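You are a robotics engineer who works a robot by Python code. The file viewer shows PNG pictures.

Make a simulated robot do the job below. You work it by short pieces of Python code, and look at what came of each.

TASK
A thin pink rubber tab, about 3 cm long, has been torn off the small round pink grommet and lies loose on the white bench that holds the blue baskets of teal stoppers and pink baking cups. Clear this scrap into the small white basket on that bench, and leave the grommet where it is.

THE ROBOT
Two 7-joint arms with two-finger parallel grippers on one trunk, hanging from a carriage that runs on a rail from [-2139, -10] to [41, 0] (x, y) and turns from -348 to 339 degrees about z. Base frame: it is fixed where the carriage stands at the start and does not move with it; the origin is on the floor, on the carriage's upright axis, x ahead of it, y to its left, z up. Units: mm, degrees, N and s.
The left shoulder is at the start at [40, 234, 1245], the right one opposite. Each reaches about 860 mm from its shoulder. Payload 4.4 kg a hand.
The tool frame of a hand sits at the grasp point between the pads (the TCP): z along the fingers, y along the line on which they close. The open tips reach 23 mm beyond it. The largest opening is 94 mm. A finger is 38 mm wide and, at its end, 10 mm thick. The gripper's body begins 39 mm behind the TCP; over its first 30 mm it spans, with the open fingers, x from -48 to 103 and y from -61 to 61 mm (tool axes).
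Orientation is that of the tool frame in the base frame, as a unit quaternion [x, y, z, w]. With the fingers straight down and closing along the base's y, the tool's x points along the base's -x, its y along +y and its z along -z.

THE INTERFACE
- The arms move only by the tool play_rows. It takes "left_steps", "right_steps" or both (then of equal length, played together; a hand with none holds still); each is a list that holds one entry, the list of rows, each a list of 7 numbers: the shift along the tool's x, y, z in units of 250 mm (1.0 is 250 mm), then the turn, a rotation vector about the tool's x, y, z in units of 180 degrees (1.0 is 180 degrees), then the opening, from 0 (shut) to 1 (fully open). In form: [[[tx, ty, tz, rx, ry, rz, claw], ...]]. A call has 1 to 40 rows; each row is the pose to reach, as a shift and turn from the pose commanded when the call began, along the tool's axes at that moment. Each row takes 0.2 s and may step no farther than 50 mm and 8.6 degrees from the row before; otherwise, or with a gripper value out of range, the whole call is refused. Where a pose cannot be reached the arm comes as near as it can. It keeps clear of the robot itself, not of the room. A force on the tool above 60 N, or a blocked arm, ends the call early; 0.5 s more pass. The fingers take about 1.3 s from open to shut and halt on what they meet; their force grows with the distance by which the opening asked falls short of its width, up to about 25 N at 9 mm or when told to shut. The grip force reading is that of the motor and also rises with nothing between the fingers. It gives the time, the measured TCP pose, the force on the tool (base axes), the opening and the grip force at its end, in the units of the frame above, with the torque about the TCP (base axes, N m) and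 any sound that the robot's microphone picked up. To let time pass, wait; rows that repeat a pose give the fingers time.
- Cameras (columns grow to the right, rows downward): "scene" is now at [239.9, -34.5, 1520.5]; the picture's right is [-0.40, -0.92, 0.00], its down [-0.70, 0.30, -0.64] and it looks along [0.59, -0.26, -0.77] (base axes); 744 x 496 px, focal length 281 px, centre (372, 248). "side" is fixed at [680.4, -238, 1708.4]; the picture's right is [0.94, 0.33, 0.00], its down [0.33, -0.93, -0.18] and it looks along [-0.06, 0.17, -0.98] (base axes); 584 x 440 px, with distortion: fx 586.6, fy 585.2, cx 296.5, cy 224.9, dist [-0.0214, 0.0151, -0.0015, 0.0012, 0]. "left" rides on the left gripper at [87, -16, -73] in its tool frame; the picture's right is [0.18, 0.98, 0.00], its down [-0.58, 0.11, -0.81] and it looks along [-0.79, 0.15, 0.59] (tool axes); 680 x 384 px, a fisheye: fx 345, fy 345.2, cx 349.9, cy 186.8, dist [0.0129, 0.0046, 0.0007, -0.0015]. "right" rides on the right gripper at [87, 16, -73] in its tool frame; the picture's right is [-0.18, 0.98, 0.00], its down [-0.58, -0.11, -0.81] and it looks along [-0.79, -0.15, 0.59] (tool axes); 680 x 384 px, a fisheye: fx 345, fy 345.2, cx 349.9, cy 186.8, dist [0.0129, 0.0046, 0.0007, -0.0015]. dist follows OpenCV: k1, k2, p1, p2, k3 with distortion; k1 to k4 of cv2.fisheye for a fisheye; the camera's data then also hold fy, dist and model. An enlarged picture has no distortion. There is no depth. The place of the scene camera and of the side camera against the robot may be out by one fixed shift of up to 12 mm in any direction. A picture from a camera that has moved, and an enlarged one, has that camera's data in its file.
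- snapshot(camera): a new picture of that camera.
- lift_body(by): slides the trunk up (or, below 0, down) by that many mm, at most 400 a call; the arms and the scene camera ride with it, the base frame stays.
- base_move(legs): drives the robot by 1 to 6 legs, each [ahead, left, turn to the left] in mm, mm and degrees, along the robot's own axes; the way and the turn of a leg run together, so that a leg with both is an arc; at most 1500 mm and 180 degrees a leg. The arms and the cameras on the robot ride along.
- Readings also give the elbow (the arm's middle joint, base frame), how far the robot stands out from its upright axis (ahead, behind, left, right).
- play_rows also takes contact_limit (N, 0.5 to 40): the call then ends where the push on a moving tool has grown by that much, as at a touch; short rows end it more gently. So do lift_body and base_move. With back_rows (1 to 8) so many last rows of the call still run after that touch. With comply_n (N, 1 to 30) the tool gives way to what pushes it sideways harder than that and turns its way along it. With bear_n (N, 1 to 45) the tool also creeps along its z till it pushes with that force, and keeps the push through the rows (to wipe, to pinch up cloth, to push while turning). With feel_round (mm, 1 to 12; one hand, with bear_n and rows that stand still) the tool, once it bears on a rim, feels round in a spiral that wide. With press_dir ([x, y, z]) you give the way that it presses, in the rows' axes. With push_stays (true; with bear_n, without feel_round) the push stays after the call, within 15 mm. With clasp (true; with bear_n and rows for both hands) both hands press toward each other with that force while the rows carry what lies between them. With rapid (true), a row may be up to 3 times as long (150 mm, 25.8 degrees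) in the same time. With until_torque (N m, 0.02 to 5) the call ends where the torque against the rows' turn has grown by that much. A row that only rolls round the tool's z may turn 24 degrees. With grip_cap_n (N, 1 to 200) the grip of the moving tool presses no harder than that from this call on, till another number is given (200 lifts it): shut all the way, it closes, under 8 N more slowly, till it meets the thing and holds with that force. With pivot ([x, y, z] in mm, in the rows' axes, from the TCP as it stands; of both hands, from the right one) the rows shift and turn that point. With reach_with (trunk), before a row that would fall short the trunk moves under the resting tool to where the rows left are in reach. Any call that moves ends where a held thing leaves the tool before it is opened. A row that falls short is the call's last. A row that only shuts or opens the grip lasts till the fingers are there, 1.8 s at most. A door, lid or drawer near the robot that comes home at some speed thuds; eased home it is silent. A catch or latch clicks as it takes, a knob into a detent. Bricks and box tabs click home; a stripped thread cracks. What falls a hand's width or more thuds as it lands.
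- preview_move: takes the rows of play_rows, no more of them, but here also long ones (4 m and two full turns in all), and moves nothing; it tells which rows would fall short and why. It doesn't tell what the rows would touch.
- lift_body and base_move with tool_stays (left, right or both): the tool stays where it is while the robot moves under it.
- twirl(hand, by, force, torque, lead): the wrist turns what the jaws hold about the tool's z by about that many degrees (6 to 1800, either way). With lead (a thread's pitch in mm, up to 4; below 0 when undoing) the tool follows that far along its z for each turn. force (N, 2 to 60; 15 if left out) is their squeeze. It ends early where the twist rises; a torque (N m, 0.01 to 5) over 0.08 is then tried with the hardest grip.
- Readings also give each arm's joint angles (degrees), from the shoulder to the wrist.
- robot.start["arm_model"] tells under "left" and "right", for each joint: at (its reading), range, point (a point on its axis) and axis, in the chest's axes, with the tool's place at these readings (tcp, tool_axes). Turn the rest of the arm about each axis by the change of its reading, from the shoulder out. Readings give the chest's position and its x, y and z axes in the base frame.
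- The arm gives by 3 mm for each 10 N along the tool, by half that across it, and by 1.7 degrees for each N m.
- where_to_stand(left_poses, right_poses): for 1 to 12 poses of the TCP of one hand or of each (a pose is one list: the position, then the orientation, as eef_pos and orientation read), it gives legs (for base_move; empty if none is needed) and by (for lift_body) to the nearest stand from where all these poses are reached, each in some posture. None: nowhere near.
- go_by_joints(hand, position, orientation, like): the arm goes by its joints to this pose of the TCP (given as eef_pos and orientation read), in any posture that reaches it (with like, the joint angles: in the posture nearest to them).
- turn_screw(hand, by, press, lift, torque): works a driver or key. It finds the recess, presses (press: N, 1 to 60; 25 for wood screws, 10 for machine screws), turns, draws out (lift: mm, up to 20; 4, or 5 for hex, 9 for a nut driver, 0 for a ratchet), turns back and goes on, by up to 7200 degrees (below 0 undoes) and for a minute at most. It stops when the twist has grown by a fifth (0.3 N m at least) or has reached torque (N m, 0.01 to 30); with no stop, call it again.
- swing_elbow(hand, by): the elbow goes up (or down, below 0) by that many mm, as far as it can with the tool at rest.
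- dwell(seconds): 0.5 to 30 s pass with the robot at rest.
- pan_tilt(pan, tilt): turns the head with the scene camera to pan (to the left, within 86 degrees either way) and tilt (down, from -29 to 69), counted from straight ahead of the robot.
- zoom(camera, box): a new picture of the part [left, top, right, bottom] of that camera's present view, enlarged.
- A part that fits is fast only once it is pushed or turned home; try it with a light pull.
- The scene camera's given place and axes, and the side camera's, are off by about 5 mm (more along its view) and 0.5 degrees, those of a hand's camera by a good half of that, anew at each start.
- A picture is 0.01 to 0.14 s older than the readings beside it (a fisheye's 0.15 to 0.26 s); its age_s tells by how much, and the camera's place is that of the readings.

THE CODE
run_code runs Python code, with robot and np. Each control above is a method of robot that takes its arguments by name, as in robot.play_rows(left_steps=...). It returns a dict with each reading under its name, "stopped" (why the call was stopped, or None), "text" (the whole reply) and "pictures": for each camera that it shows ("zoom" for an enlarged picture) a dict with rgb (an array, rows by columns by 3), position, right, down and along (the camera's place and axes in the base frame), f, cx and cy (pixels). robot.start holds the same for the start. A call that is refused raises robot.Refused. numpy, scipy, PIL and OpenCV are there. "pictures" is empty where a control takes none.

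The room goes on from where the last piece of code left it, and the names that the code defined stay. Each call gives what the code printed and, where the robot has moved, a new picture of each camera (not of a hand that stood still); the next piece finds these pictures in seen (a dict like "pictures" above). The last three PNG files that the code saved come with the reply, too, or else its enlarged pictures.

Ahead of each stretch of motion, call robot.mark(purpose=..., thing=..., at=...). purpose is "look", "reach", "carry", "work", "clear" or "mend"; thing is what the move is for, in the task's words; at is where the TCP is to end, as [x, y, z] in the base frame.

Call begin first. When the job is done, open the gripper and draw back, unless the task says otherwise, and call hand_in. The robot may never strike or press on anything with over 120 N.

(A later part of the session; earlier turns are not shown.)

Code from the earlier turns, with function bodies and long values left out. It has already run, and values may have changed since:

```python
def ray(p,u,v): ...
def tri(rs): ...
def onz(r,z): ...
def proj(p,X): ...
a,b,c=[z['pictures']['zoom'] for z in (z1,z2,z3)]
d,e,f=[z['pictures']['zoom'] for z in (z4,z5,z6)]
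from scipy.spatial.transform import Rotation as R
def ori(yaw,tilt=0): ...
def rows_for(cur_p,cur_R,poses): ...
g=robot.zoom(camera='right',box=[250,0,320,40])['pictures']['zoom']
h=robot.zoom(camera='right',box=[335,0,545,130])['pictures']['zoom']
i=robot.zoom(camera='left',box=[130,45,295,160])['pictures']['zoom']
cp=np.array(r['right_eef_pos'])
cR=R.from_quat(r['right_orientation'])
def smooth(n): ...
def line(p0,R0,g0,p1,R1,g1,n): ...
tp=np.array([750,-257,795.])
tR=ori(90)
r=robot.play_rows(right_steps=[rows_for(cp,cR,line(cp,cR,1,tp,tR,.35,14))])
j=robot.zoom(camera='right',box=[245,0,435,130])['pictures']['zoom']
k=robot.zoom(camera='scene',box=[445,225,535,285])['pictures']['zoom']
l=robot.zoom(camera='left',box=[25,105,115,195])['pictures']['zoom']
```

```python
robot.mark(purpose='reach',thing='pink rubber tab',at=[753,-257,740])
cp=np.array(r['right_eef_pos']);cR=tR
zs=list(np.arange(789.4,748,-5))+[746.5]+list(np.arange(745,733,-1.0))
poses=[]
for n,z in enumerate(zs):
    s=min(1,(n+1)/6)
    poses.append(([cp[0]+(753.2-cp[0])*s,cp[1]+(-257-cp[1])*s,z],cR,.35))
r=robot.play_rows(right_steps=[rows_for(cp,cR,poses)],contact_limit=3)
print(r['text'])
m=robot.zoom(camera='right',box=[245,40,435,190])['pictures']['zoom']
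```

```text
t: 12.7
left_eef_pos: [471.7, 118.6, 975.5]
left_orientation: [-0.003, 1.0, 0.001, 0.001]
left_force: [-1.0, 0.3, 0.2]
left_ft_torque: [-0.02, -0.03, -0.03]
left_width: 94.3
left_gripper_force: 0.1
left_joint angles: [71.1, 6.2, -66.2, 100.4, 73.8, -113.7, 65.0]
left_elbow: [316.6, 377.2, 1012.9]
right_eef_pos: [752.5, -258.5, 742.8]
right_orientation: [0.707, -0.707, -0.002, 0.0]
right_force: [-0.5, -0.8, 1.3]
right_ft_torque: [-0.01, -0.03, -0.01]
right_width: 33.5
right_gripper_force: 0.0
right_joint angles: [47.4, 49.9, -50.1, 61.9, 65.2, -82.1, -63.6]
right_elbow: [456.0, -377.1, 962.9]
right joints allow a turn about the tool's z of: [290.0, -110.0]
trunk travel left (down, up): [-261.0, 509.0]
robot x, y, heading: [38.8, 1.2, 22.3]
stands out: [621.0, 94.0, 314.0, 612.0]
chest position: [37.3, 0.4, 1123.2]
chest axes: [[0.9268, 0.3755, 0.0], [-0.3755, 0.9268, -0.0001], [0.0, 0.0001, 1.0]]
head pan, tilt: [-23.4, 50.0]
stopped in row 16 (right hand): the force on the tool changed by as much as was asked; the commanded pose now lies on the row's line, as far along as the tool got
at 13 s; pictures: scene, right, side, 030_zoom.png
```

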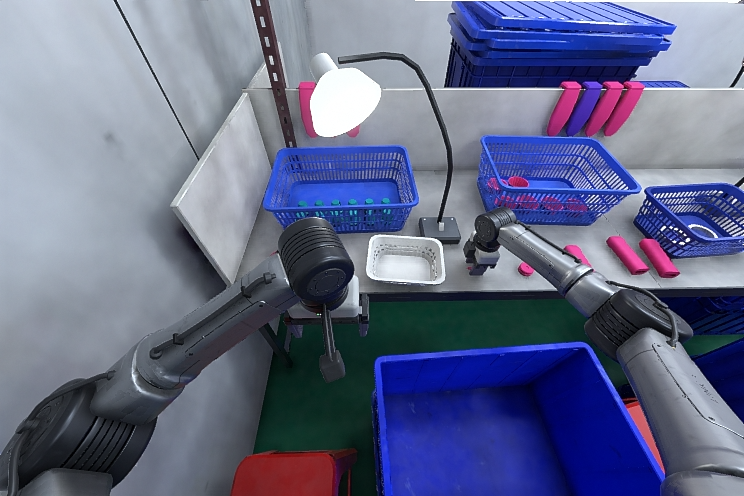

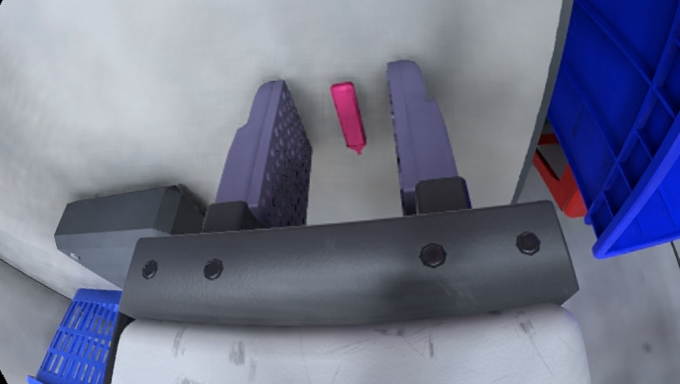

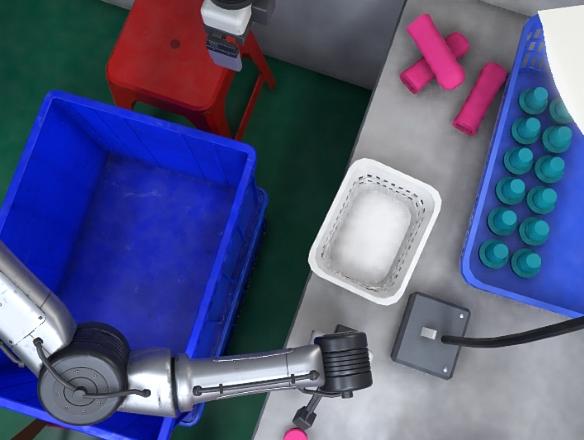

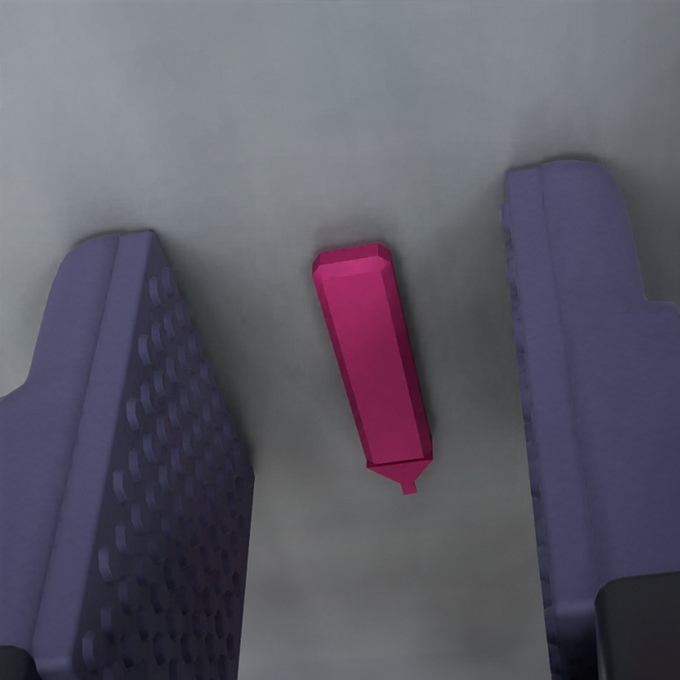

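```python
robot.mark(purpose='reach',thing='pink rubber tab',at=[752.5,-258.5,743])
r=robot.play_rows(right_steps=[[[0,0,0,0,0,0,0]]],grip_cap_n=10)
print({k:r[k] for k in r if k.startswith('right') or k=='stopped'})
m=robot.zoom(camera='right',box=[275,50,415,180])['pictures']['zoom']
# basket middle from rim at z~779
print([onz(ray(h,*uv),779) for uv in [(165,125),(55,455),(595,258)]])
print([onz(ray(f,*uv),779) for uv in [(141,223),(289,290),(370,96),(226,35)]])
```

```text
{'stopped': None, 'right_eef_pos': [753.2, -258.0, 742.8], 'right_orientation': [0.707, -0.707, -0.002, 0.0], 'right_force': [-0.7, -0.3, 0.1], 'right_mean force': [-0.08, -0.31, 0.07], 'right_ft_torque': [0.0, -0.01, 0.01], 'right_width': 7.5, 'right_gripper_force': 12.0, 'right_joint angles': [47.2, 50.0, -50.0, 62.3, 65.2, -82.1, -63.4], 'right_elbow': [455.3, -376.3, 963.0], "right joints allow a turn about the tool's z of": [290.0, -110.0]}
[array([ 661.7, -142.2,  779. ]), array([ 808. , -150.8,  779. ]), array([672.7,  40.1, 779. ])]
[array([ 667.2, -138.1,  779. ]), array([ 811.4, -150.7,  779. ]), array([827.6,  43.2, 779. ]), array([684. ,  54.3, 779. ])]
at 15 s; pictures: scene, right, side, 033_zoom.png
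```

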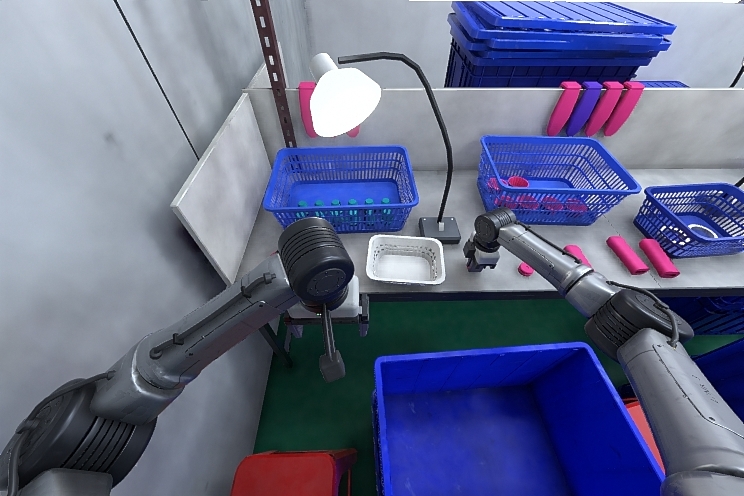

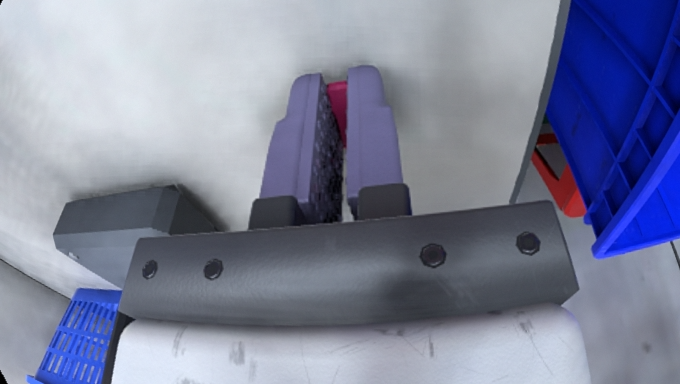

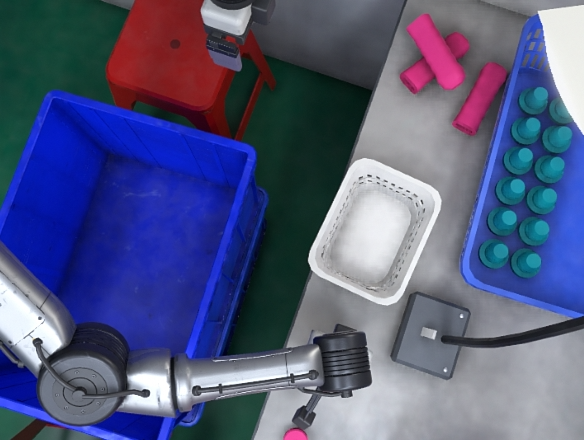

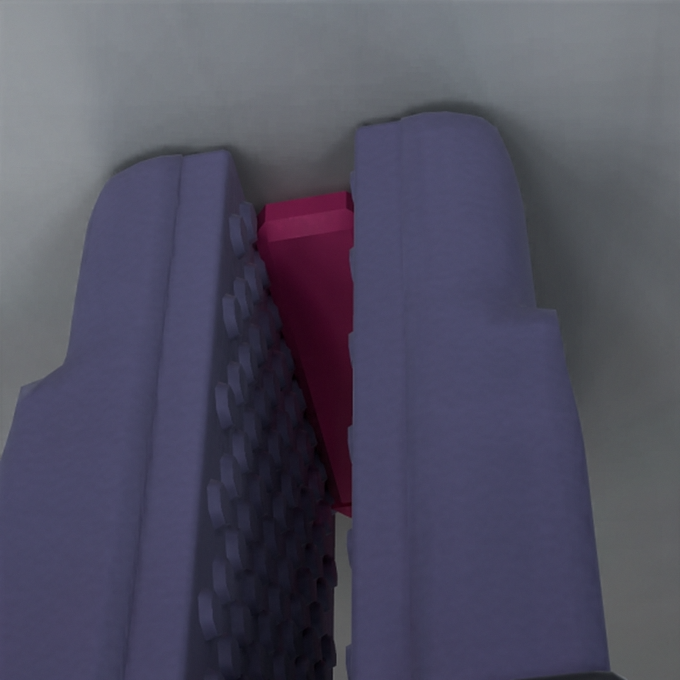

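```python
robot.mark(purpose='carry',thing='pink rubber tab',at=[746,-49,754])
cp=np.array(r['right_eef_pos'])
B=np.array([cp,[cp[0],cp[1],875],[746,-49,875],[746,-49,754]],float)
bez=lambda B,t:(1-t)**3*B[0]+3*t*(1-t)**2*B[1]+3*t*t*(1-t)*B[2]+t**3*B[3]
rows=rows_for(cp,tR,[(bez(B,t),tR,0) for t in smooth(16)])
pv=robot.preview_move(right_steps=[rows])['text'];print(pv)
assert 'every row' in pv
r=robot.play_rows(right_steps=[rows])
print({k:r[k] for k in r if k.startswith('right') or k=='stopped'})
m=robot.zoom(camera='right',box=[255,30,435,190])['pictures']['zoom']
```

```text
every row is in reach
{'stopped': None, 'right_eef_pos': [744.9, -51.0, 753.9], 'right_orientation': [0.707, -0.707, -0.002, 0.0], 'right_force': [0.5, 0.3, -1.1], 'right_ft_torque': [-0.02, 0.02, -0.03], 'right_width': 7.5, 'right_gripper_force': 12.0, 'right_joint angles': [54.5, 30.5, -53.8, 60.3, 56.5, -87.9, -47.4], 'right_elbow': [487.4, -253.3, 945.0], "right joints allow a turn about the tool's z of": [270.0, -130.0]}
at 18 s; pictures: scene, right, side, 037_zoom.png
```

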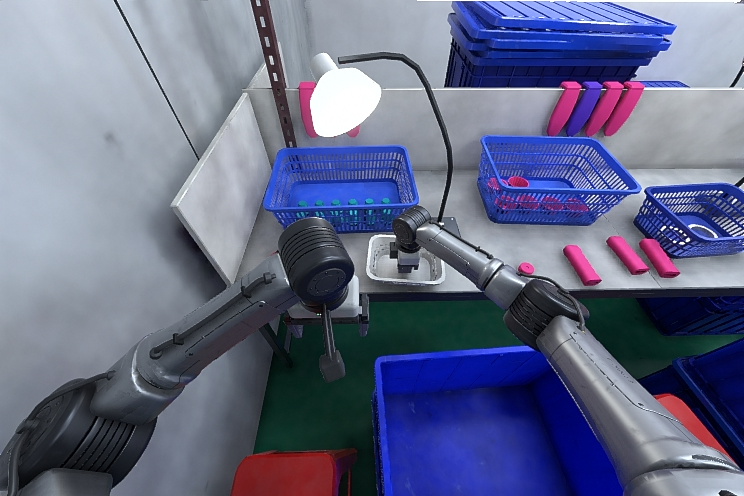

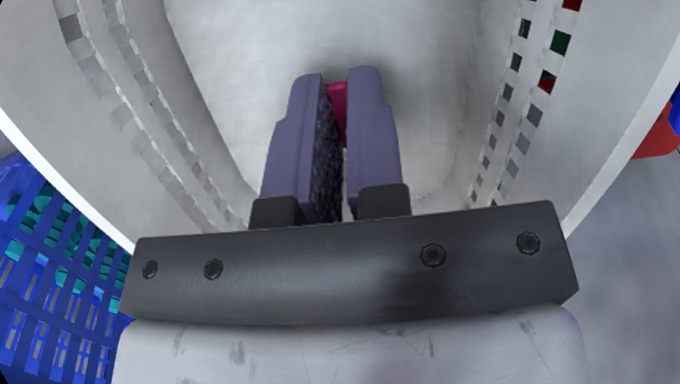

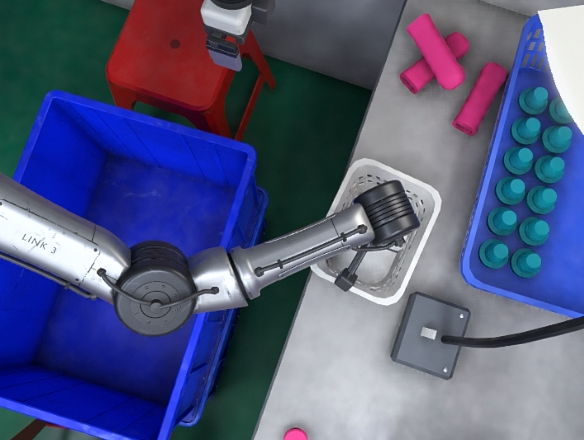

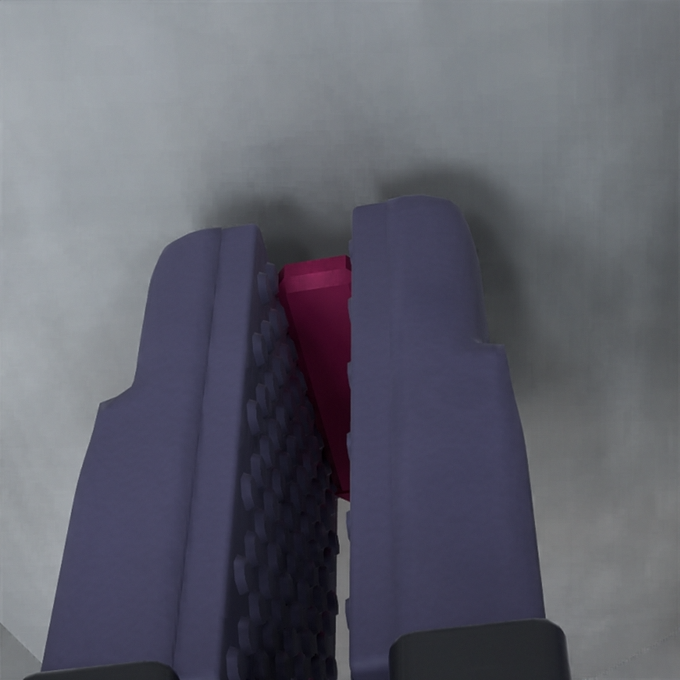

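```python
robot.mark(purpose='clear',thing='pink rubber tab',at=[630,-180,930])
cp=np.array(r['right_eef_pos'])
B=np.array([cp,[cp[0],cp[1],890],[cp[0]-15,cp[1]-15,915],[630,-180,930]],float)
poses=[(cp,tR,.3)]
for t in smooth(13):
    p=bez(B,t); poses.append((p,tR,float(np.interp(p[2],[825,915],[.3,1]))))
rows=rows_for(cp,tR,poses)
print(np.linalg.norm(np.diff(np.array(rows)[:,:3],axis=0),axis=1).max()*250)
pv=robot.preview_move(right_steps=[rows])['text'];print(pv)
assert 'every row' in pv
r=robot.play_rows(right_steps=[rows])
print({k:r[k] for k in r if k.startswith('right') or k=='stopped'})
m=robot.zoom(camera='side',box=[290,140,500,390])
m2=robot.zoom(camera='scene',box=[350,200,560,310])
```

```text
29.98586559287847
every row is in reach
{'stopped': None, 'right_eef_pos': [628.6, -179.3, 930.8], 'right_orientation': [-0.707, 0.707, 0.0, 0.001], 'right_force': [-0.7, -0.2, 0.2], 'right_ft_torque': [0.02, 0.01, 0.0], 'right_width': 94.1, 'right_gripper_force': 0.0, 'right_joint angles': [54.8, 63.1, -49.7, 107.2, 77.8, -101.8, -30.6], 'right_elbow': [437.8, -438.7, 1029.6], "right joints allow a turn about the tool's z of": [200.0, -140.0]}
at 22 s; pictures: scene, right, side, 041_zoom.png, 042_zoom.png
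```

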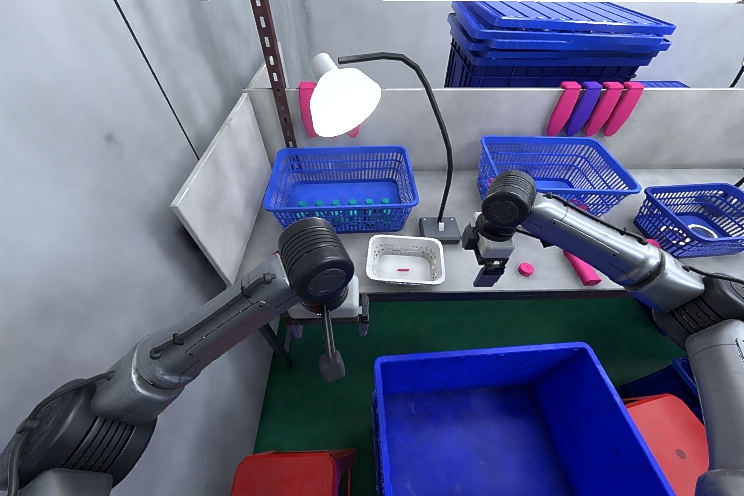

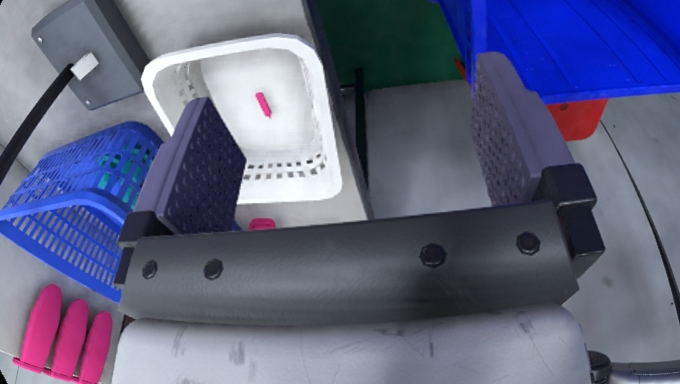

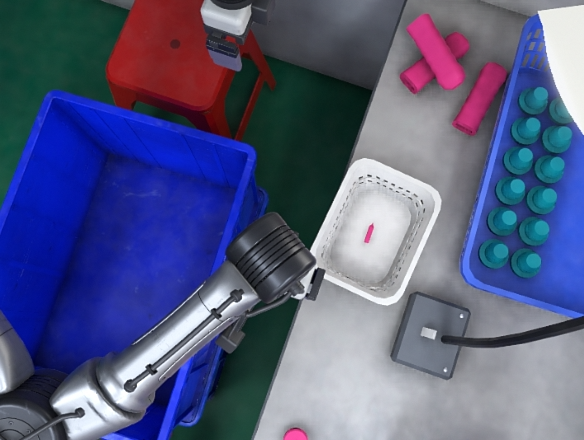

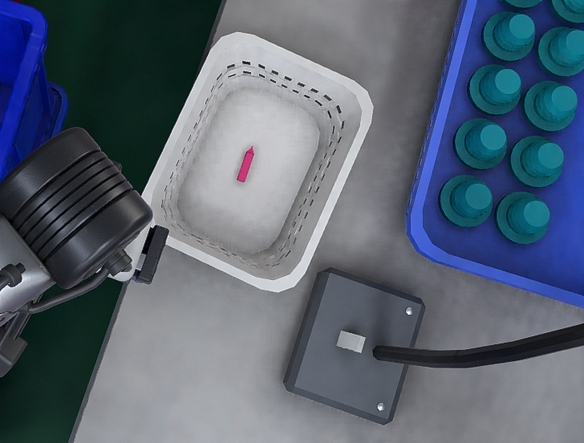

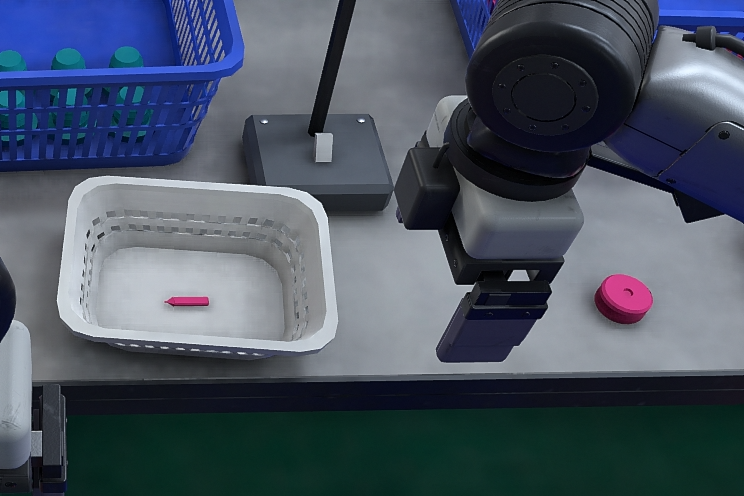

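Request:
hand_in()

```text
Handed in.
```

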